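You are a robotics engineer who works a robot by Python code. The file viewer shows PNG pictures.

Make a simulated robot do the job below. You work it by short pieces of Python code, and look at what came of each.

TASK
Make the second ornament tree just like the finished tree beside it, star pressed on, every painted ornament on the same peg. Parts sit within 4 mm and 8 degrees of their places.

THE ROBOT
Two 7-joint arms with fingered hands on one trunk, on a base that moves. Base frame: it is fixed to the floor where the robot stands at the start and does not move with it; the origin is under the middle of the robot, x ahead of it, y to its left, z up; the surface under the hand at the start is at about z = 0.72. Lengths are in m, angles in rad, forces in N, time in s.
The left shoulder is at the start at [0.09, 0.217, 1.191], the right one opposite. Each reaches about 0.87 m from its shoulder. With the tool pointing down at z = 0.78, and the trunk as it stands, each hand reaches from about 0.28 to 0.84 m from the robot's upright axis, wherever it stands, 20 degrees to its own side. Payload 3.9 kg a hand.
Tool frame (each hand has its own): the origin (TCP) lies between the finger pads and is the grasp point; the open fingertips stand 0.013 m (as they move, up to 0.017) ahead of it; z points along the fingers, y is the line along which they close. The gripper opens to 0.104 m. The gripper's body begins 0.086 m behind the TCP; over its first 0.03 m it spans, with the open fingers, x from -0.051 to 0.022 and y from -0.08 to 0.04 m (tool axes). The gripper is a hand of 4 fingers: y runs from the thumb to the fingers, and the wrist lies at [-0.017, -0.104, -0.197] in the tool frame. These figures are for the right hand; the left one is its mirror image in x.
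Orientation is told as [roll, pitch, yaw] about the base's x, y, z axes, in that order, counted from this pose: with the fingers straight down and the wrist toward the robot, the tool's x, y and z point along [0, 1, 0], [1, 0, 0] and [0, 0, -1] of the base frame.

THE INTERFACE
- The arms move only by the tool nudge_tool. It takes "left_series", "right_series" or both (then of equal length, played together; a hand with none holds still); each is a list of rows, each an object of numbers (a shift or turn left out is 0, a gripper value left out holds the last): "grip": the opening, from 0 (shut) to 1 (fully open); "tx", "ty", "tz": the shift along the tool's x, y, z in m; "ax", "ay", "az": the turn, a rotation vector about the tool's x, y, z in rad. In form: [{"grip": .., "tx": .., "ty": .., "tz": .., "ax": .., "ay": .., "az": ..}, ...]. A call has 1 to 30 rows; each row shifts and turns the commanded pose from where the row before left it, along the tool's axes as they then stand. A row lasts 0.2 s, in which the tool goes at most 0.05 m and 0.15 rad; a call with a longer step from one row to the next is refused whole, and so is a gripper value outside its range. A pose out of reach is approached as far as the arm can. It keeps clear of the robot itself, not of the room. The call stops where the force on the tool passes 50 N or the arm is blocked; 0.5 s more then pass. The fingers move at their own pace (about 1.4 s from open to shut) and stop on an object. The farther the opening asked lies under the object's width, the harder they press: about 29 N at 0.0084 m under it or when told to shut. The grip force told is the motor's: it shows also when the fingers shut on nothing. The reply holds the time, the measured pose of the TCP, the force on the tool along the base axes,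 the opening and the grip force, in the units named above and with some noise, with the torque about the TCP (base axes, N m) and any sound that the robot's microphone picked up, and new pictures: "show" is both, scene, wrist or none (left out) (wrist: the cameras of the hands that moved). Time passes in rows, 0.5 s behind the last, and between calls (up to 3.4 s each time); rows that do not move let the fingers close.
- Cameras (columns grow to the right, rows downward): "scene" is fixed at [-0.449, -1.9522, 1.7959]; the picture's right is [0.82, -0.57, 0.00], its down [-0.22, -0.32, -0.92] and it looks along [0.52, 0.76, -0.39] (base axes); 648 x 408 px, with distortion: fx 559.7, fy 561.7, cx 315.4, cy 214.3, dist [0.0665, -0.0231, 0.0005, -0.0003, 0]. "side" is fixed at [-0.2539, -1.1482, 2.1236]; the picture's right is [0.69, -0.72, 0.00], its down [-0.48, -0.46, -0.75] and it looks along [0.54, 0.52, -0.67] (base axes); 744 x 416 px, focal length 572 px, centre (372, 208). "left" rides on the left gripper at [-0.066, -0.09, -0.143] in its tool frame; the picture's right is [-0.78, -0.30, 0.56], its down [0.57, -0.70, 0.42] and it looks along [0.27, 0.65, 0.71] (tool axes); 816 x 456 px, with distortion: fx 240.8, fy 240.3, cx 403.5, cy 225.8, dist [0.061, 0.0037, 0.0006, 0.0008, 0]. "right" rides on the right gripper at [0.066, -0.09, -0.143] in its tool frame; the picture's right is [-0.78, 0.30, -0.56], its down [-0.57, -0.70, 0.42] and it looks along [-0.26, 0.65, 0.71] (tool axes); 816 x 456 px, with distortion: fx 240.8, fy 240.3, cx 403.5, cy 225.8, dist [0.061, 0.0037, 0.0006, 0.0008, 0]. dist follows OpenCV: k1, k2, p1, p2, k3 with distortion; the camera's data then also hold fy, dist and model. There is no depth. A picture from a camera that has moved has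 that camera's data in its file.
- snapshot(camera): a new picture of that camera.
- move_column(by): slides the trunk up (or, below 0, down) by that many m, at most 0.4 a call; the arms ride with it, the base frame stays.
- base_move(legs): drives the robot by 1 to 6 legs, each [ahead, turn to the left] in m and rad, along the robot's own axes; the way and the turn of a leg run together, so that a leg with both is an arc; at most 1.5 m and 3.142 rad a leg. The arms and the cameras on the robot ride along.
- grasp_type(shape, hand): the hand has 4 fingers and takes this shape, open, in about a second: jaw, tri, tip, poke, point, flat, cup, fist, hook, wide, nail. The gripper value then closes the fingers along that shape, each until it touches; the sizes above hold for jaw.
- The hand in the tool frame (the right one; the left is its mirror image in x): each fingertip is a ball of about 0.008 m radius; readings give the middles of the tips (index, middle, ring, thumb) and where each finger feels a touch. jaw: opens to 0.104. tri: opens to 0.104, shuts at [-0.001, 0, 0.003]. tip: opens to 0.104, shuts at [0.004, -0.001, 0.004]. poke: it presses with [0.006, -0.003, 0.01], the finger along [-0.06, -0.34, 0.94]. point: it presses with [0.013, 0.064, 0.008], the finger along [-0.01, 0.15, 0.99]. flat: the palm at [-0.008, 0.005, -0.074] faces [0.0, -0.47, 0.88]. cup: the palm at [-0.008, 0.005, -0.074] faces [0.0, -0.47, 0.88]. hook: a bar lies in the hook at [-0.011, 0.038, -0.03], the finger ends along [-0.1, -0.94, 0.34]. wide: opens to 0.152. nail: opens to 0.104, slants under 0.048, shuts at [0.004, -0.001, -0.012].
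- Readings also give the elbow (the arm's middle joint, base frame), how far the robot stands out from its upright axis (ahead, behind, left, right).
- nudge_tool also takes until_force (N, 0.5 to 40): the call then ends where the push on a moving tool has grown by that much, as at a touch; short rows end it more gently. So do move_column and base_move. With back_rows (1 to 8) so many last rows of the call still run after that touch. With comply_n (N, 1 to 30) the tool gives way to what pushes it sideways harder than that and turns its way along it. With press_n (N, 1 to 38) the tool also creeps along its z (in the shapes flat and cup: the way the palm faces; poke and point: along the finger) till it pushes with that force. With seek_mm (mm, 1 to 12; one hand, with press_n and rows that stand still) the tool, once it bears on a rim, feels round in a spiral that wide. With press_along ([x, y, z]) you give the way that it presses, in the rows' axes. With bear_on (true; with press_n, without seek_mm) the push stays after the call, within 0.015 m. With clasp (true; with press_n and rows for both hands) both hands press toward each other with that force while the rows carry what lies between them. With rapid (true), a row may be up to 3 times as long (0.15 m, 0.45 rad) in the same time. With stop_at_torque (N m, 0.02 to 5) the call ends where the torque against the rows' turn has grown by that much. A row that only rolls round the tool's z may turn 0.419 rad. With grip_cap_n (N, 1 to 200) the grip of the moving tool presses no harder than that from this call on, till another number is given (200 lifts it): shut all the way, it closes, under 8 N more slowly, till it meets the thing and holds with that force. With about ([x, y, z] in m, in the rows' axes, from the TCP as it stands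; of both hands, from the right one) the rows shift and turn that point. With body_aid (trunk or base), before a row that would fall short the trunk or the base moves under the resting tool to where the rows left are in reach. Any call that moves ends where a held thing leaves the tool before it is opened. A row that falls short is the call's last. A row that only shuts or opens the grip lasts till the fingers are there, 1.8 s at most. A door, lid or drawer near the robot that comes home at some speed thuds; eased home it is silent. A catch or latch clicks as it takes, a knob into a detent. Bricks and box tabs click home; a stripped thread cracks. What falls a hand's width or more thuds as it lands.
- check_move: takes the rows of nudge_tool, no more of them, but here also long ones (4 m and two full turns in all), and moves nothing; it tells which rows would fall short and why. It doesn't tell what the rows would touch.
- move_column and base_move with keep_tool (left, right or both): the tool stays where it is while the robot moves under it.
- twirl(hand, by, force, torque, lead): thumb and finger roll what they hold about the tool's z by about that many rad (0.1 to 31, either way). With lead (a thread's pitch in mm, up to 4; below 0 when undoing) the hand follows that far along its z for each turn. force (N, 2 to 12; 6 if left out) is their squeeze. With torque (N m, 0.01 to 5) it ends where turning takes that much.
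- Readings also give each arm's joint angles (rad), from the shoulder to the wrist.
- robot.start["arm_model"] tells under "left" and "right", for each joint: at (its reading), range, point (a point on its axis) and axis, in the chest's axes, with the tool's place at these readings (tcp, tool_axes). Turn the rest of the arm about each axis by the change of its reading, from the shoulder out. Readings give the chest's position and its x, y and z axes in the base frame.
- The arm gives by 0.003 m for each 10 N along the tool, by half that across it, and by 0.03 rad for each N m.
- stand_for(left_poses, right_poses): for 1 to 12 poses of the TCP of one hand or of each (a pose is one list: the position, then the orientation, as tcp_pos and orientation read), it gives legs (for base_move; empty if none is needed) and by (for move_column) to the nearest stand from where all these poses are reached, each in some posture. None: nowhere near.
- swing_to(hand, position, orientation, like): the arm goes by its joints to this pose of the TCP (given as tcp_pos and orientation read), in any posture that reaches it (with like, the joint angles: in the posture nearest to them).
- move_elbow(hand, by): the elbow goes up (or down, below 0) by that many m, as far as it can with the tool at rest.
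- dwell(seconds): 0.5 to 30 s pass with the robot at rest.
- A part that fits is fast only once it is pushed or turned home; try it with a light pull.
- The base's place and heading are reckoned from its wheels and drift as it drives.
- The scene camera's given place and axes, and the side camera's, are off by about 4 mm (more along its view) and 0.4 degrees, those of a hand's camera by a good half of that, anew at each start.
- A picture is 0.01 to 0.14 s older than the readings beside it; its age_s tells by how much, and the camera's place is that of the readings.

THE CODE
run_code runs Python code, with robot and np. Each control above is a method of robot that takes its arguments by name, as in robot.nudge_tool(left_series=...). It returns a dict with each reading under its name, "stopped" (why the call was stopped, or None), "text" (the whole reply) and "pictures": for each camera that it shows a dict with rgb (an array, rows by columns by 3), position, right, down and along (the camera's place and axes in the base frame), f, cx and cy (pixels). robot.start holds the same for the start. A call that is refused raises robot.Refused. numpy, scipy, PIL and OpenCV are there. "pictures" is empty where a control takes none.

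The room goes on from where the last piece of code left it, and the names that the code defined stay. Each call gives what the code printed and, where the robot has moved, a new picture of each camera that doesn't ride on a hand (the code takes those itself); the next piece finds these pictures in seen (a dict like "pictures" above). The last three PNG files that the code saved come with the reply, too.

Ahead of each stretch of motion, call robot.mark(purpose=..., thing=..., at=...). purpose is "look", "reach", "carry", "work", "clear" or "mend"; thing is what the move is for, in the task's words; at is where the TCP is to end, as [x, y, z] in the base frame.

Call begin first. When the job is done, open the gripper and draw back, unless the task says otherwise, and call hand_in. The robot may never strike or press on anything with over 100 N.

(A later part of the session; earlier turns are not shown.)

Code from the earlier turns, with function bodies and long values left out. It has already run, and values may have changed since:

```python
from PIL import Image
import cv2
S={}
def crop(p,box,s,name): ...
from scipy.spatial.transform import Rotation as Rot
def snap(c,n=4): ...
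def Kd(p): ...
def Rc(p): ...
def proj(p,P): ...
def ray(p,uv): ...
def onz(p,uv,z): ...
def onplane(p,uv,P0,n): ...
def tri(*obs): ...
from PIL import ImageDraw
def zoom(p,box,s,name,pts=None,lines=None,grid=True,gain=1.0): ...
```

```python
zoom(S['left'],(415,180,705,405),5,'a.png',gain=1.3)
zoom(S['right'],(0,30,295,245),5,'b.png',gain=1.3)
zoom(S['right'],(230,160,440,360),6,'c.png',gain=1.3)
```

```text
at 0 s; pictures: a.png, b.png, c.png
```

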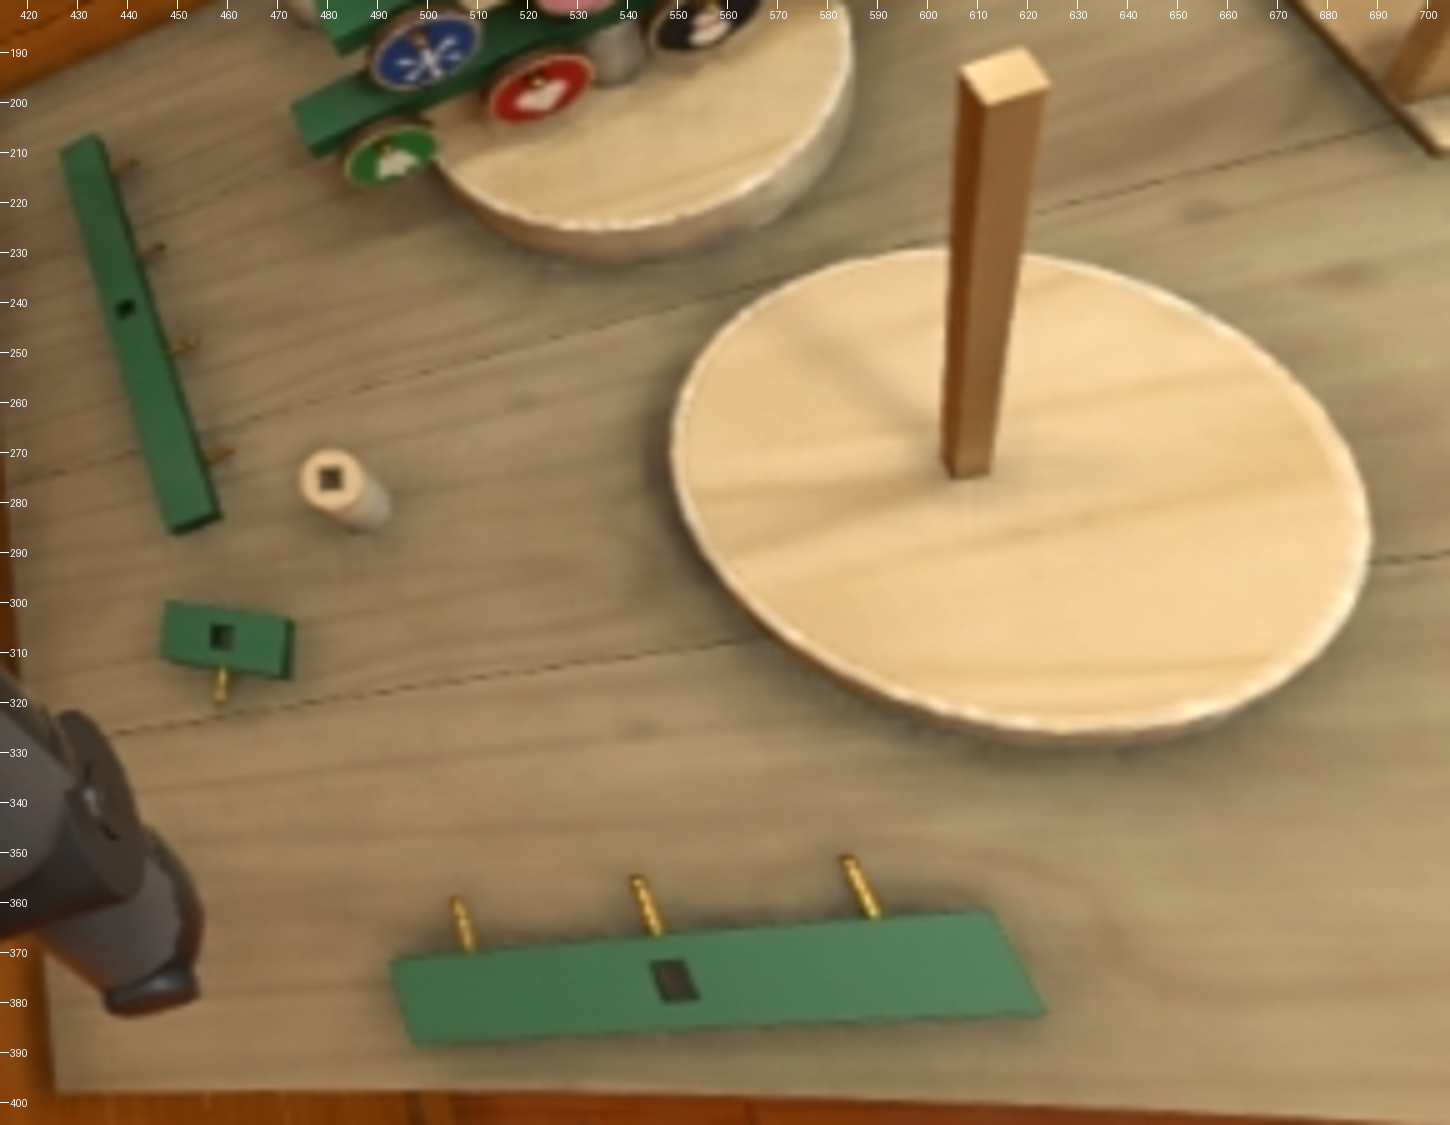

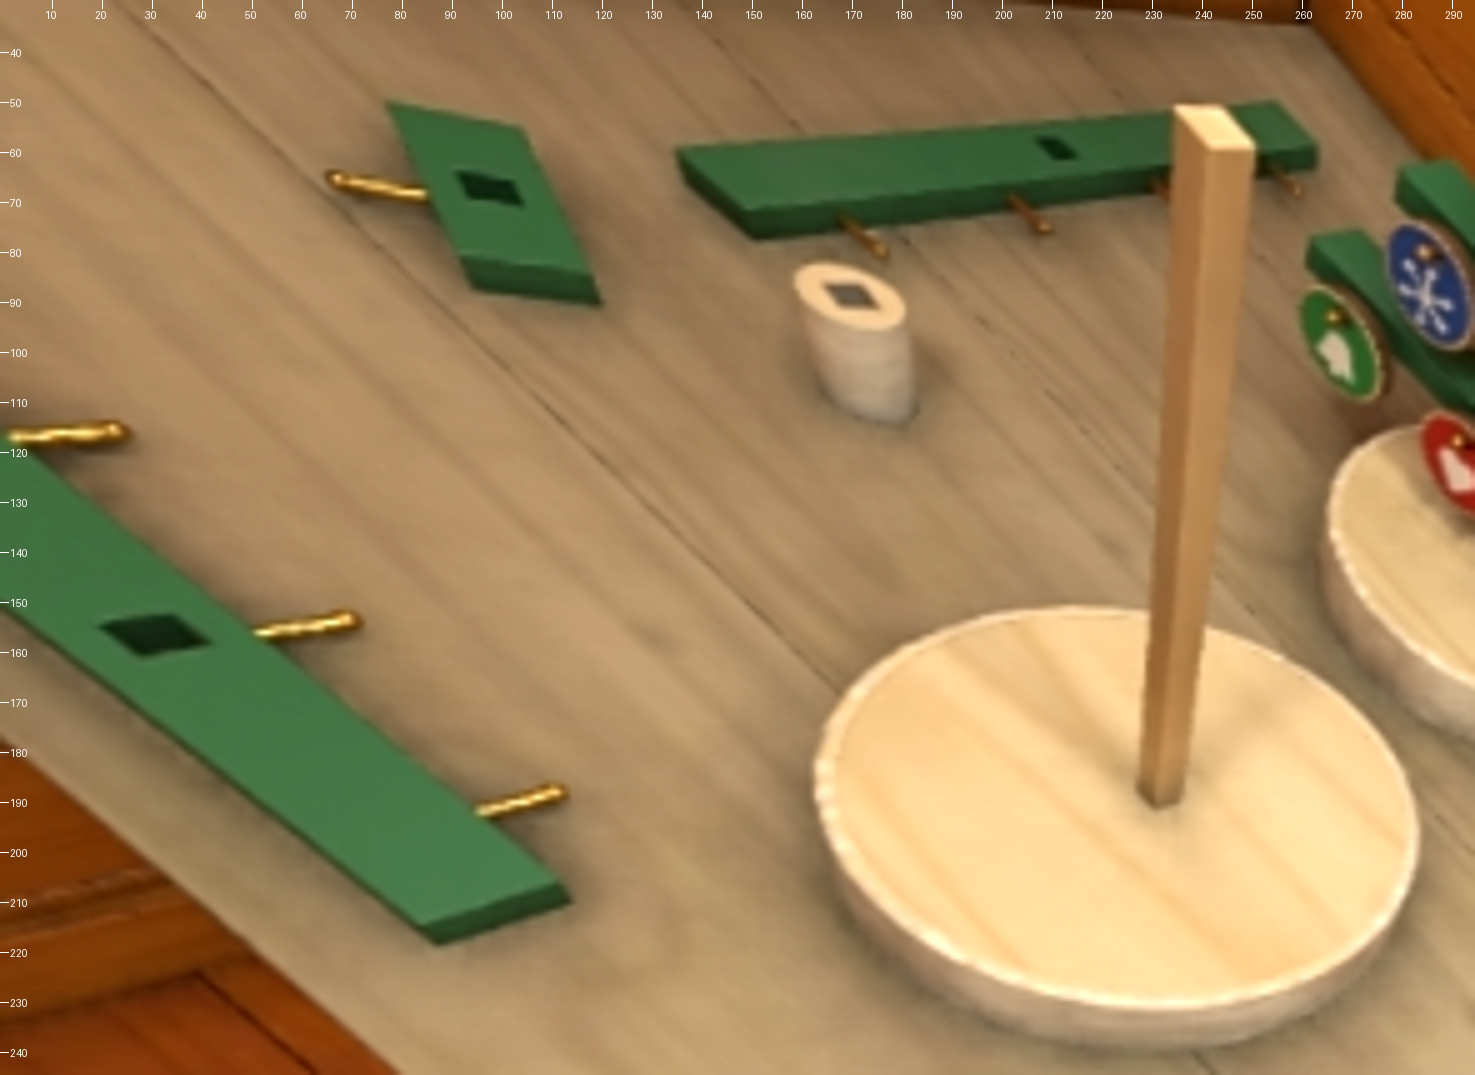

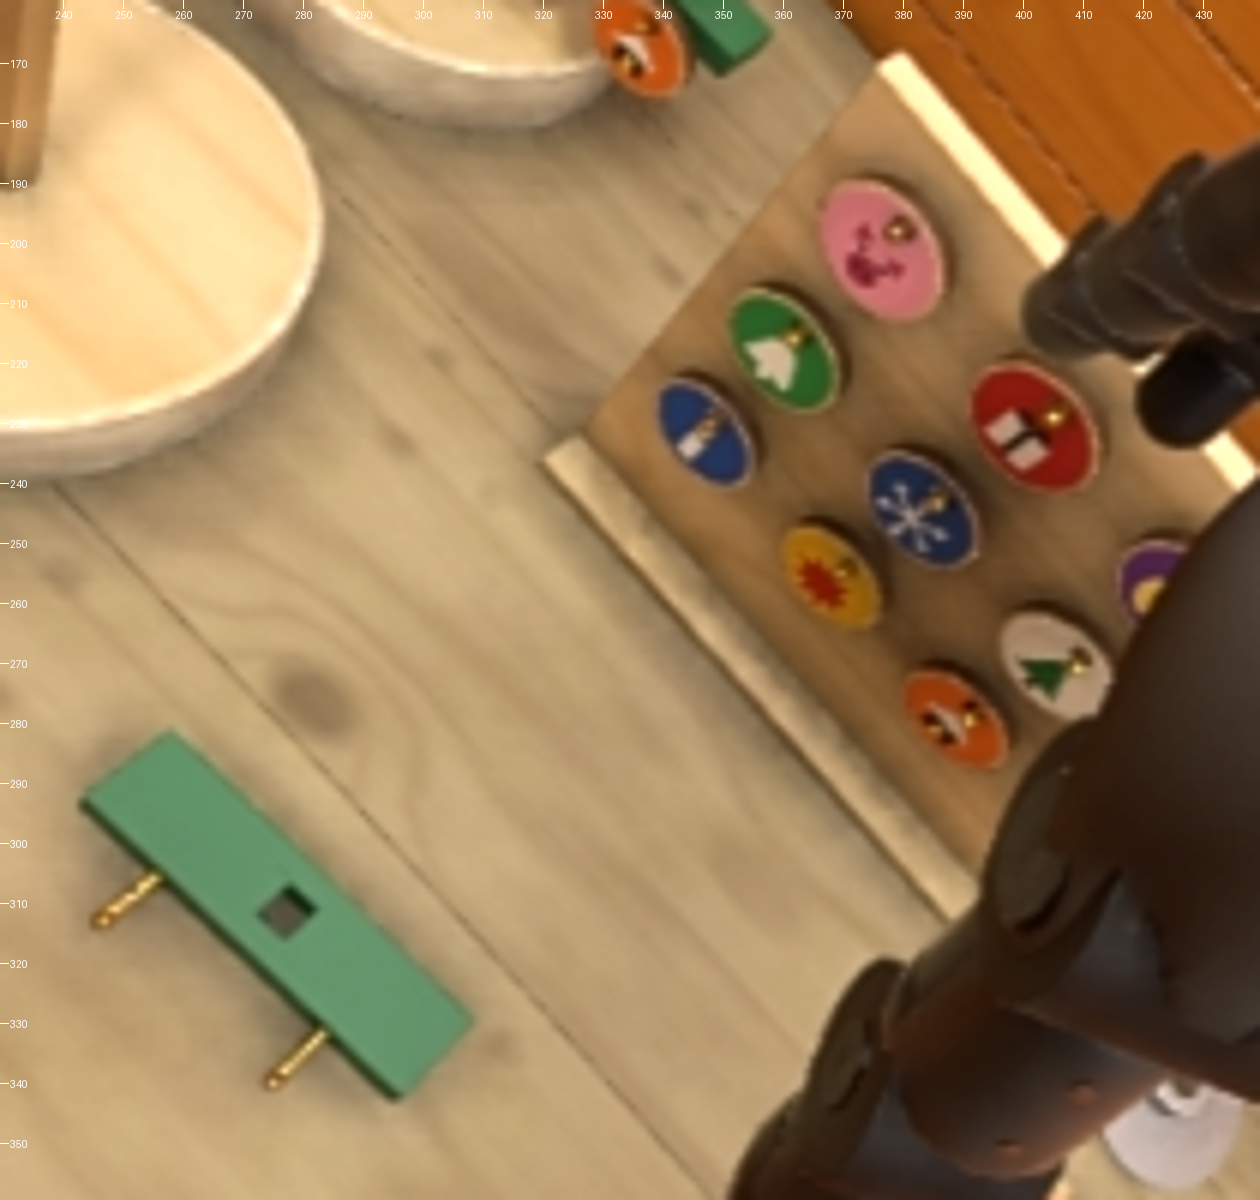

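```python
def Z(box,s): return lambda x,y:np.array([box[0]+x/s-.5,box[1]+y/s-.5])
L1=Z((415,180),5);R1=Z((0,30),5);R2=Z((230,160),6);L0=Z((460,45),7);R0=Z((245,0),7);C0=Z((220,130),6);D0=Z((220,90),4)
OB={
'poleA':dict(left=L1(960,67),right=R1(1221,106)),
'poleB':dict(left=L1(1026,47),right=R1(1255,148)),
'poleC':dict(left=L1(1050,86),right=R1(1208,149)),
'poleD':dict(left=L1(987,106),right=R1(1173,106)),
'polebotC':dict(left=L1(991,474),right=R1(1157,811),scene=C0(411,688),side=D0(461,606)),
'b3hole':dict(left=L1(674,981),right=R1(155,635),scene=C0(131,657),side=D0(196,574)),
'b3_c1':dict(left=L1(992,909),right=R1(558,879),scene=C0(185,724)),
'b3_c2':dict(left=L1(1047,1013),right=R1(421,924),scene=C0(143,729)),
'b3_c3':dict(left=L1(389,961),scene=C0(119,595),side=D0(162,494)),
'b3_c4':dict(left=L1(412,1046),side=D0(130,504)),
'b3peg0':dict(left=L1(456,902),right=R1(118,431)),
'b3peg1':dict(left=L1(638,881),right=R1(350,620)),
'b3peg2':dict(left=L1(848,861),right=R1(558,792)),
'b3root2':dict(left=L1(874,916),right=R1(479,811)),
'b1hole':dict(left=L1(222,637),right=R1(491,188),scene=C0(301,542)),
'b1c1':dict(left=L1(166,601),right=R1(523,127)),
'b1c2':dict(left=L1(160,657),right=R1(385,100)),
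'b1c3':dict(left=L1(282,677),right=R1(460,254)),
'b1c4':dict(left=L1(287,619),right=R1(589,266)),
'b1peg':dict(left=L1(219,699),right=R1(335,177)),
'b4hole':dict(left=L1(126,308),right=R1(1056,149),scene=C0(560,497),side=D0(491,320)),
'b4c1':dict(left=L1(170,528),right=R1(674,148)),
'b4c2':dict(left=L1(216,511),right=R1(746,211)),
'b4c3':dict(left=L1(60,148),right=R1(1277,101)),
'b4c4':dict(left=L1(96,133),right=R1(1317,145)),
'sp1':dict(left=L1(331,479),right=R1(850,296)),
'sp2':dict(scene=C0(136,484),side=D0(147,372)),
'sp3':dict(scene=C0(849,505),left=L0(93,896)),
'sp4':dict(scene=C0(924,573),side=D0(832,408)),
'b2hole':dict(right=R2(288,911),scene=C0(385,927),side=D0(514,891)),
'b2c1':dict(right=R2(171,729),scene=C0(374,869),side=D0(485,820)),
'b2c2':dict(right=R2(81,798),scene=C0(331,875),side=D0(450,836)),
'b2c3':dict(right=R2(399,1097),scene=C0(395,991),side=D0(549,967)),
'b2c4':dict(right=R2(474,1021),scene=C0(444,984),side=D0(583,952)),
'm1fr':dict(left=L0(538,399),right=R0(750,425)),
'm1br':dict(left=L0(487,334),right=R0(823,392)),
'm2fr':dict(left=L0(735,520),right=R0(755,736)),
'm2br':dict(left=L0(677,457),right=R0(815,707)),
'm3fr':dict(left=L0(908,626),right=R0(755,985)),
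'm3br':dict(left=L0(850,566),right=R0(805,958)),
'm4fr':dict(left=L0(1061,712),right=R0(750,1187)),
'm4br':dict(left=L0(1000,654),right=R0(795,1160)),
'm1fl':dict(left=L0(254,570),right=R0(566,180)),
'm2fl':dict(left=L0(197,810),right=R0(388,326)),
'm3fl':dict(left=L0(155,996),right=R0(243,442)),
'm4fl':dict(left=L0(120,1144),right=R0(119,540)),
'p_sun':dict(left=L0(421,547),right=R0(617,327)),
'p_tree':dict(left=L0(336,806),right=R0(433,459)),
'p_moon':dict(left=L0(626,654),right=R0(628,669)),
'p_flake':dict(left=L0(273,1002),right=R0(281,563)),
'p_pink':dict(left=L0(519,882),right=R0(467,756)),
'p_sock':dict(left=L0(801,748),right=R0(640,936)),
'p_bell':dict(left=L0(228,1154),right=R0(152,652)),
'p_heart':dict(left=L0(439,1060),right=R0(328,828)),
'p_snow':dict(left=L0(681,957),right=R0(490,993)),
'p_orange':dict(left=L0(959,828),right=R0(648,1151)),
'rack_tl':dict(right=R2(876,62),scene=C0(665,424),side=D0(709,461)),
'rack_tr':dict(scene=C0(846,627),side=D0(963,751)),
'rack_foot_fl':dict(right=R2(543,456),scene=C0(635,835),side=D0(678,737)),
}
for k,o in OB.items():
    X,e=tri(*[(S[c],uv) for c,uv in o.items()]); print(k,X,list(o),e)
```

```text
poleA [ 0.6562 -0.1271  1.0831] ['left', 'right'] [array([-0., -0.]), array([-0.,  0.])]
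poleB [ 0.6525 -0.1382  1.0828] ['left', 'right'] [array([0. , 0.1]), array([ 0.1, -0. ])]
poleC [ 0.642  -0.1344  1.0821] ['left', 'right'] [array([0. , 0.2]), array([ 0.2, -0.1])]
poleD [ 0.645  -0.1238  1.0828] ['left', 'right'] [array([-0., -0.]), array([-0.,  0.])]
polebotC [ 0.6466 -0.1327  0.7663] ['left', 'right', 'scene', 'side'] [array([-2. , -0.1]), array([-0.1,  0.1]), array([-2.7, -0.5]), array([3.6, 0.5])]
b3hole [0.5394 0.0882 0.7321] ['left', 'right', 'scene', 'side'] [array([-1.6, -0.4]), array([-1.4,  0.2]), array([-2.8, -0.3]), array([4.1, 0.2])]
b3_c1 [ 0.528  -0.029   0.7288] ['left', 'right', 'scene'] [array([-2.3, -2.2]), array([3.8, 1.5]), array([-1.5, -0.3])]
b3_c2 [ 0.498  -0.0212  0.7298] ['left', 'right', 'scene'] [array([-2.2, -3.1]), array([3.8, 1. ]), array([-1.7, -0.3])]
b3_c3 [0.5845 0.1957 0.7295] ['left', 'scene', 'side'] [array([-1.1, -0.3]), array([-2.8, -0.1]), array([3.6, 0.1])]
b3_c4 [0.5468 0.2028 0.7386] ['left', 'side'] [array([-0.2,  3.2]), array([ 1.7, -0. ])]
b3peg0 [0.5934 0.1516 0.7277] ['left', 'right'] [array([-0.1, -0.5]), array([-1.1,  0. ])]
b3peg1 [0.5731 0.0757 0.7283] ['left', 'right'] [array([-0.1, -0.3]), array([-0.6,  0.1])]
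b3peg2 [0.5528 0.0007 0.7284] ['left', 'right'] [array([-0.1, -0.4]), array([-0.6,  0.1])]
b3root2 [0.5349 0.0057 0.7296] ['left', 'right'] [array([-0.2, -0.6]), array([-1. ,  0.2])]
b1hole [0.7526 0.1965 0.7308] ['left', 'right', 'scene'] [array([-0.7, -1.7]), array([3.1, 1.4]), array([-1.5,  0.1])]
b1c1 [0.7808 0.2163 0.7355] ['left', 'right'] [array([-0. , -0.4]), array([-0.8, -0. ])]
b1c2 [0.7544 0.2337 0.7361] ['left', 'right'] [array([-0. , -0.4]), array([-0.9, -0. ])]
b1c3 [0.7129 0.1743 0.737 ] ['left', 'right'] [array([-0. , -0.5]), array([-0.9, -0. ])]
b1c4 [0.7365 0.1554 0.7418] ['left', 'right'] [array([-0.1, -0.6]), array([-1.2,  0. ])]
b1peg [0.7191 0.215  0.7296] ['left', 'right'] [array([0. , 0.4]), array([0.8, 0. ])]
b4hole [0.9691 0.1592 0.7319] ['left', 'right', 'scene', 'side'] [array([-0.9,  0.5]), array([-0.4, -0.3]), array([-2.7, -0. ]), array([4.2, 0.2])]
b4c1 [0.8153 0.194  0.7387] ['left', 'right'] [array([-0., -0.]), array([-0.1,  0. ])]
b4c2 [0.8103 0.1643 0.7371] ['left', 'right'] [array([-0. , -0.1]), array([-0.1,  0. ])]
b4c3 [1.1162 0.1413 0.7398] ['left', 'right'] [array([0. , 0.2]), array([ 0.3, -0.1])]
b4c4 [1.1091 0.112  0.7384] ['left', 'right'] [array([0., 0.]), array([ 0., -0.])]
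sp1 [0.7756 0.0912 0.7746] ['left', 'right'] [array([-0. , -0.1]), array([-0.1,  0. ])]
sp2 [0.674  0.3332 0.7492] ['scene', 'side'] [array([-2.3,  0.7]), array([ 2.8, -1.4])]
sp3 [ 1.1047 -0.0659  0.7683] ['scene', 'left'] [array([-0.4,  0.4]), array([-0.3, -0.8])]
sp4 [ 1.0819 -0.1731  0.7515] ['scene', 'side'] [array([-2.2,  1.2]), array([ 2.6, -1.6])]
b2hole [ 0.4894 -0.3546  0.7302] ['right', 'scene', 'side'] [array([-1.2, -0.8]), array([-2.8, -0. ]), array([ 4. , -0.1])]
b2c1 [ 0.5237 -0.2861  0.7285] ['right', 'scene', 'side'] [array([-1.1, -0.6]), array([-2.6,  0.2]), array([ 3.6, -0.4])]
b2c2 [ 0.4934 -0.279   0.7299] ['right', 'scene', 'side'] [array([-0.3, -1.1]), array([-3.1,  0.3]), array([ 3.8, -0.4])]
b2c3 [ 0.4561 -0.4223  0.7296] ['right', 'scene', 'side'] [array([-0.5, -1.3]), array([-2.7, -0.2]), array([3.4, 0.3])]
b2c4 [ 0.4853 -0.4312  0.7288] ['right', 'scene', 'side'] [array([-1.1, -0.7]), array([-2.8, -0.2]), array([4. , 0.1])]
m1fr [ 0.8741 -0.1866  1.0614] ['left', 'right'] [array([0.1, 1.6]), array([ 1.1, -0.7])]
m1br [ 0.902  -0.1925  1.0671] ['left', 'right'] [array([0. , 0.2]), array([ 0.1, -0.1])]
m2fr [ 0.8666 -0.2245  0.9895] ['left', 'right'] [array([0. , 0.6]), array([ 0.4, -0.2])]
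m2br [ 0.8969 -0.2305  0.9919] ['left', 'right'] [array([0. , 0.2]), array([ 0.1, -0.1])]
m3fr [ 0.8588 -0.2622  0.9164] ['left', 'right'] [array([-0., -0.]), array([-0.,  0.])]
m3br [ 0.8888 -0.2687  0.9164] ['left', 'right'] [array([0., 0.]), array([ 0., -0.])]
m4fr [ 0.8503 -0.2994  0.8446] ['left', 'right'] [array([0. , 0.2]), array([ 0.2, -0.1])]
m4br [ 0.8813 -0.3065  0.8422] ['left', 'right'] [array([0. , 0.4]), array([ 0.3, -0.1])]
m1fl [ 0.8869 -0.1171  1.0664] ['left', 'right'] [array([0. , 0.1]), array([ 0.1, -0. ])]
m2fl [ 0.8952 -0.0797  0.9934] ['left', 'right'] [array([0.1, 0.5]), array([ 0.5, -0.2])]
m3fl [ 0.9031 -0.0425  0.9211] ['left', 'right'] [array([0. , 0.3]), array([ 0.3, -0.1])]
m4fl [ 0.9125 -0.0045  0.8473] ['left', 'right'] [array([0. , 0.2]), array([ 0.2, -0.1])]
p_sun [ 0.864  -0.1481  1.0581] ['left', 'right'] [array([-0., -0.]), array([-0.,  0.])]
p_tree [ 0.8726 -0.1098  0.9836] ['left', 'right'] [array([0. , 0.2]), array([ 0.2, -0.1])]
p_moon [ 0.8547 -0.1858  0.9851] ['left', 'right'] [array([0. , 0.2]), array([ 0.2, -0.1])]
p_flake [ 0.8809 -0.0712  0.9099] ['left', 'right'] [array([0. , 0.1]), array([ 0.1, -0. ])]
p_pink [ 0.8642 -0.148   0.9106] ['left', 'right'] [array([0. , 0.1]), array([ 0.1, -0.1])]
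p_sock [ 0.8479 -0.2238  0.9102] ['left', 'right'] [array([0., 0.]), array([ 0., -0.])]
p_bell [ 0.888  -0.0338  0.8371] ['left', 'right'] [array([0., 0.]), array([ 0.1, -0. ])]
p_heart [ 0.8727 -0.1095  0.8361] ['left', 'right'] [array([-0. , -0.1]), array([-0.1,  0. ])]
p_snow [ 0.855  -0.1849  0.8365] ['left', 'right'] [array([-0. , -0.3]), array([-0.2,  0.1])]
p_orange [ 0.84   -0.262   0.8363] ['left', 'right'] [array([-0., -0.]), array([-0.,  0.])]
rack_tl [ 0.7157 -0.3392  1.013 ] ['right', 'scene', 'side'] [array([-1.1, -1. ]), array([-2.6,  0.2]), array([ 3.9, -0.2])]
rack_tr [ 0.6278 -0.635   1.0037] ['scene', 'side'] [array([-2.5,  1.3]), array([ 3.1, -1.9])]
rack_foot_fl [ 0.6977 -0.3335  0.7209] ['right', 'scene', 'side'] [array([-0.8, -0.6]), array([-2.7,  0.3]), array([ 3.7, -0.3])]
at 0 s; pictures: none, as the robot has not moved
```

```python
from scipy.optimize import least_squares
def corr(p,d):
    q=dict(p); R=Rc(p); R2=Rot.from_rotvec(d[3:]).as_matrix()@R
    q['position']=p['position']+R.T@d[:3]; q['right'],q['down'],q['along']=R2; return q
bad={'m1fr','b1c4'}
keys=[k for k in OB if k not in bad]
X0=np.array([tri(*[(S[c],uv) for c,uv in OB[k].items()])[0] for k in keys])
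cams=['scene','side','left','right']
sig={'scene':[.004,.004,.008]+[.007]*3,'side':[.004,.004,.008]+[.007]*3,'left':[.0015,.0015,.003]+[.003]*3,'right':[.0015,.0015,.003]+[.003]*3}
def res(x):
    r=[];X=x[24:].reshape(-1,3)
    for i,c in enumerate(cams):
        q=corr(S[c],x[6*i:6*i+6]); idx=[j for j,k in enumerate(keys) if c in OB[k]]
        r.append(((proj(q,X[idx])-np.array([OB[keys[j]][c] for j in idx]))/.35).ravel()); r.append(x[6*i:6*i+6]/sig[c])
    return np.concatenate(r)
o=least_squares(res,np.r_[np.zeros(24),X0.ravel()],loss='soft_l1')
CORR={c:o.x[6*i:6*i+6] for i,c in enumerate(cams)}; print(CORR, np.sqrt(np.mean(o.fun**2)))
SC={c:corr(S[c],CORR[c]) for c in cams}
PT={k:X for k,X in zip(keys,o.x[24:].reshape(-1,3))}
for k in keys: print(k,PT[k])
def ortho(p,x0,x1,y0,y1,z,res=.001):
    xs=np.arange(x1,x0,-res); ys=np.arange(y1,y0,-res)
    Xg,Yg=np.meshgrid(xs,ys,indexing='ij'); P=np.c_[Xg.ravel(),Yg.ravel(),np.full(Xg.size,z)]
    uv=proj(p,P).astype(np.float32); bad=((P-p['position'])@p['along'])<0.02; uv[bad]=-10
    return cv2.remap(p['rgb'],uv[:,0].reshape(Xg.shape),uv[:,1].reshape(Xg.shape),cv2.INTER_CUBIC)
def orthoimg(p,x0,x1,y0,y1,z,res=.001,step=.1):
    im=Image.fromarray(ortho(p,x0,x1,y0,y1,z,res)); d=ImageDraw.Draw(im)
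    for x in np.arange(np.ceil(x0/step)*step,x1,step):
        d.line([(0,(x1-x)/res),(im.width,(x1-x)/res)],fill=(0,200,255)); d.text((2,(x1-x)/res),f'{x:.3f}')
    for y in np.arange(np.ceil(y0/step)*step,y1,step):
        d.line([((y1-y)/res,0),((y1-y)/res,im.height)],fill=(0,200,255)); d.text(((y1-y)/res+2,2),f'{y:.3f}')
    return im
orthoimg(SC['scene'],.2,1.35,-.8,.6,.72).save('a.png')
orthoimg(SC['side'],.2,1.35,-.8,.6,.72).save('b.png')
orthoimg(SC['left'],.2,1.35,-.8,.6,.72).save('c.png')
```

```text
{'scene': array([-0.0031,  0.001 ,  0.0056, -0.001 ,  0.0035, -0.002 ]), 'side': array([ 0.0012, -0.0012, -0.0011,  0.0006, -0.0062,  0.0003]), 'left': array([-0.0007,  0.0002,  0.0029,  0.0004,  0.0002,  0.0006]), 'right': array([ 0.0008,  0.0008, -0.0003, -0.0008,  0.0006,  0.0007])} 0.48575906116869616
poleA [ 0.6584 -0.1258  1.081 ]
poleB [ 0.6547 -0.1369  1.0808]
poleC [ 0.6442 -0.1331  1.08  ]
poleD [ 0.6472 -0.1224  1.0807]
polebotC [ 0.6465 -0.1331  0.767 ]
b3hole [0.5396 0.0868 0.7334]
b3_c1 [ 0.5253 -0.0273  0.7335]
b3_c2 [ 0.4955 -0.0192  0.7321]
b3_c3 [0.5845 0.1935 0.732 ]
b3_c4 [0.5536 0.2006 0.7352]
b3peg0 [0.5948 0.1536 0.7244]
b3peg1 [0.5744 0.0777 0.7245]
b3peg2 [0.5543 0.0023 0.724 ]
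b3root2 [0.5363 0.0072 0.7252]
b1hole [0.7477 0.1964 0.735 ]
b1c1 [0.7825 0.218  0.7333]
b1c2 [0.756  0.2354 0.7339]
b1c3 [0.7146 0.176  0.7343]
b1peg [0.7194 0.2177 0.727 ]
b4hole [0.9667 0.1565 0.7349]
b4c1 [0.8165 0.1958 0.7368]
b4c2 [0.8118 0.1661 0.7349]
b4c3 [1.1177 0.143  0.7382]
b4c4 [1.111  0.1137 0.7366]
sp1 [0.7773 0.093  0.7721]
sp2 [0.657  0.2997 0.7711]
sp3 [ 1.0949 -0.0623  0.7742]
sp4 [ 1.0556 -0.1991  0.7748]
b2hole [ 0.4876 -0.3578  0.7348]
b2c1 [ 0.5218 -0.2897  0.7333]
b2c2 [ 0.4907 -0.2821  0.7343]
b2c3 [ 0.4539 -0.4247  0.7338]
b2c4 [ 0.4837 -0.4339  0.7332]
m1br [ 0.9052 -0.1914  1.065 ]
m2fr [ 0.8702 -0.2239  0.9868]
m2br [ 0.9006 -0.2298  0.9891]
m3fr [ 0.8626 -0.2618  0.9128]
m3br [ 0.8927 -0.2683  0.9129]
m4fr [ 0.8542 -0.2994  0.8404]
m4br [ 0.8855 -0.3066  0.8381]
m1fl [ 0.8896 -0.1158  1.0647]
m2fl [ 0.8977 -0.0783  0.9914]
m3fl [ 0.9054 -0.0409  0.919 ]
m4fl [ 0.9147 -0.0028  0.845 ]
p_sun [ 0.8668 -0.1469  1.0561]
p_tree [ 0.8753 -0.1085  0.9814]
p_moon [ 0.8579 -0.1849  0.9825]
p_flake [ 0.8835 -0.0698  0.9075]
p_pink [ 0.8673 -0.1469  0.9077]
p_sock [ 0.8515 -0.2231  0.9068]
p_bell [ 0.8905 -0.0322  0.8345]
p_heart [ 0.8757 -0.1082  0.8329]
p_snow [ 0.8583 -0.1841  0.8327]
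p_orange [ 0.8437 -0.2617  0.832 ]
rack_tl [ 0.7122 -0.3423  1.0163]
rack_tr [ 0.6146 -0.647   1.0171]
rack_foot_fl [ 0.6945 -0.3368  0.7257]
at 0 s; pictures: a.png, b.png, c.png
```

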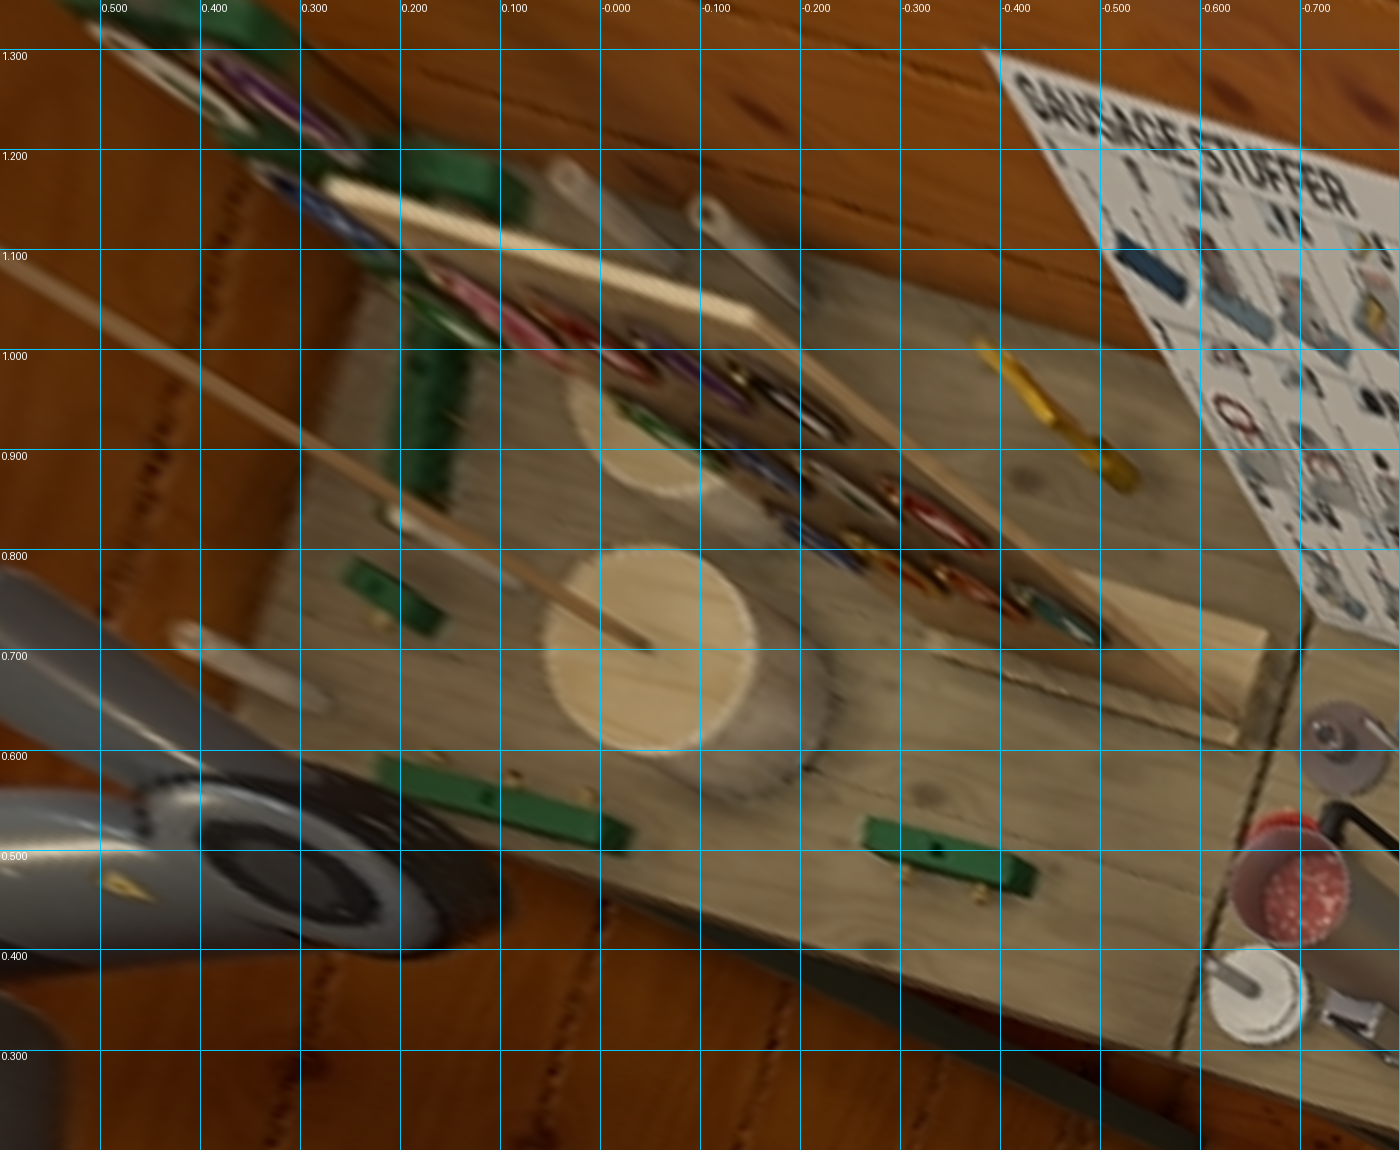

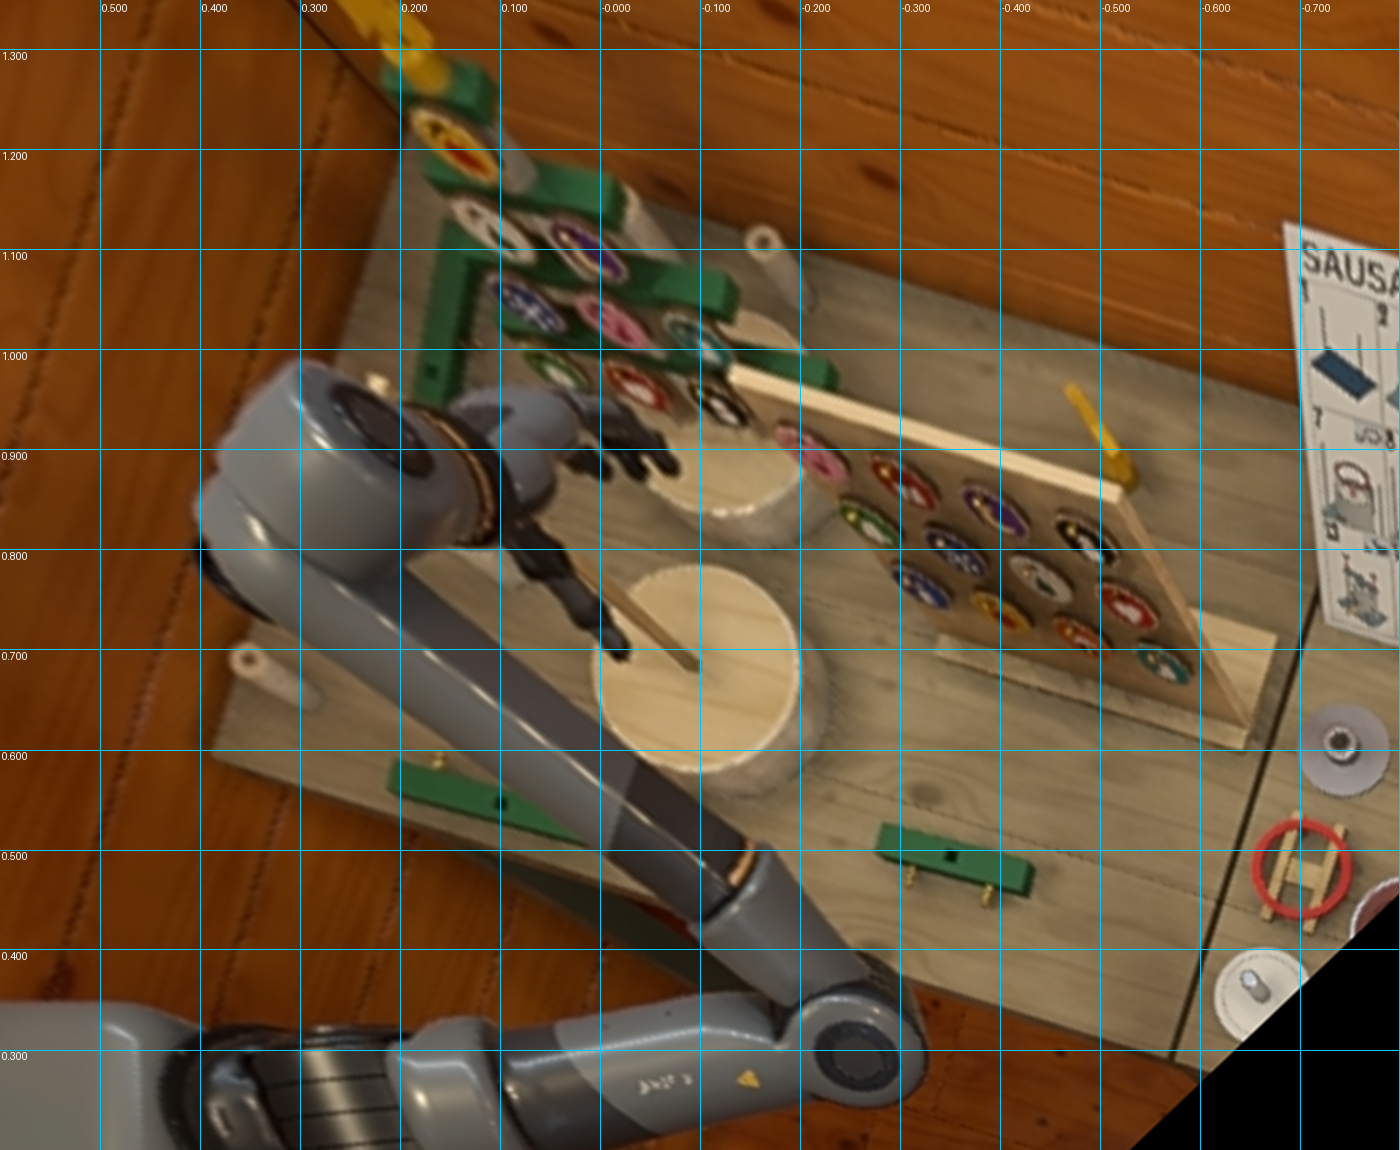

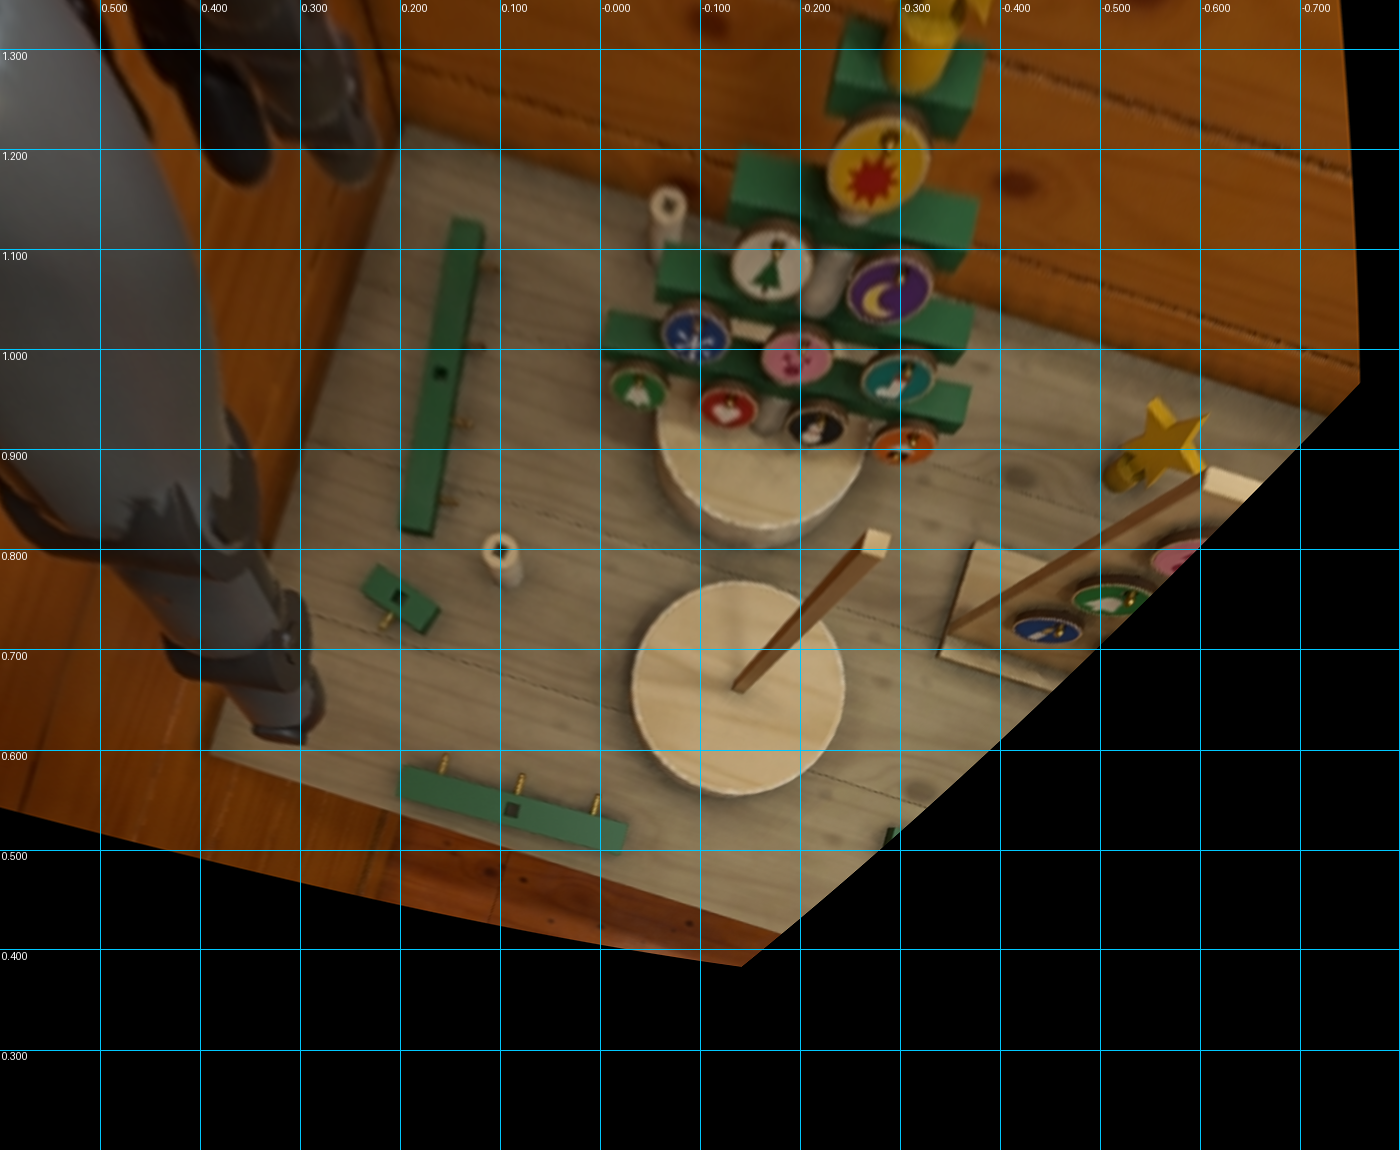

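```python
zoom(S['scene'],(30,40,290,408),3,'a.png',gain=1.8)
zoom(S['left'],(660,40,816,220),6,'b.png',gain=1.3)
zoom(S['side'],(380,190,500,360),7,'c.png',gain=1.3)
TH=np.radians(-17.5); U=np.array([np.cos(TH),np.sin(TH),0]); V=np.array([-np.sin(TH),np.cos(TH),0]); EZ=np.array([0,0,1.])
def uvz(P): P=np.array(P); return np.stack([P@U,P@V,P[...,2]],-1)
def xyz(u,v,z): return u*U+v*V+z*EZ
# room corner: vertical line
A=[];b=[]
for c,uv in [('left',(200,10)),('left',(272.5,77.5)),('left',(319,121.5)),('right',(262,13)),('scene',(351,141)),('scene',(350.5,167))]:
    v=ray(SC[c],uv); n=np.array([-v[1],v[0]]); n/=np.linalg.norm(n); A.append(n); b.append(n@SC[c]['position'][:2])
cn=np.linalg.lstsq(np.array(A),np.array(b),rcond=None)[0]; print(cn,uvz([*cn,0]),np.array(A)@cn-b)
for k in ['sp1','sp2','sp3','sp4','b1hole','b2hole','b3hole','b4hole','poleA','poleC','rack_tl','rack_tr','m4fl','m4br']: print(k,uvz(PT[k]))
```

```text
[1.2313 0.2021] [1.1135 0.563  0.    ] [ 0.001   0.0007 -0.0015 -0.0004 -0.0001  0.0003]
sp1 [0.7134 0.3225 0.7721]
sp2 [0.5365 0.4834 0.7711]
sp3 [1.063  0.2698 0.7742]
sp4 [1.0666 0.1275 0.7748]
b1hole [0.654  0.4121 0.735 ]
b2hole [ 0.5726 -0.1946  0.7348]
b3hole [0.4885 0.245  0.7334]
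b4hole [0.8749 0.4399 0.7349]
poleA [0.6658 0.078  1.081 ]
poleC [0.6544 0.0668 1.08  ]
rack_tl [ 0.7821 -0.1123  1.0163]
rack_tr [ 0.7807 -0.4323  1.0171]
m4fl [0.8732 0.2724 0.845 ]
m4br [ 0.9367 -0.0262  0.8381]
at 0 s; pictures: a.png, b.png, c.png
```

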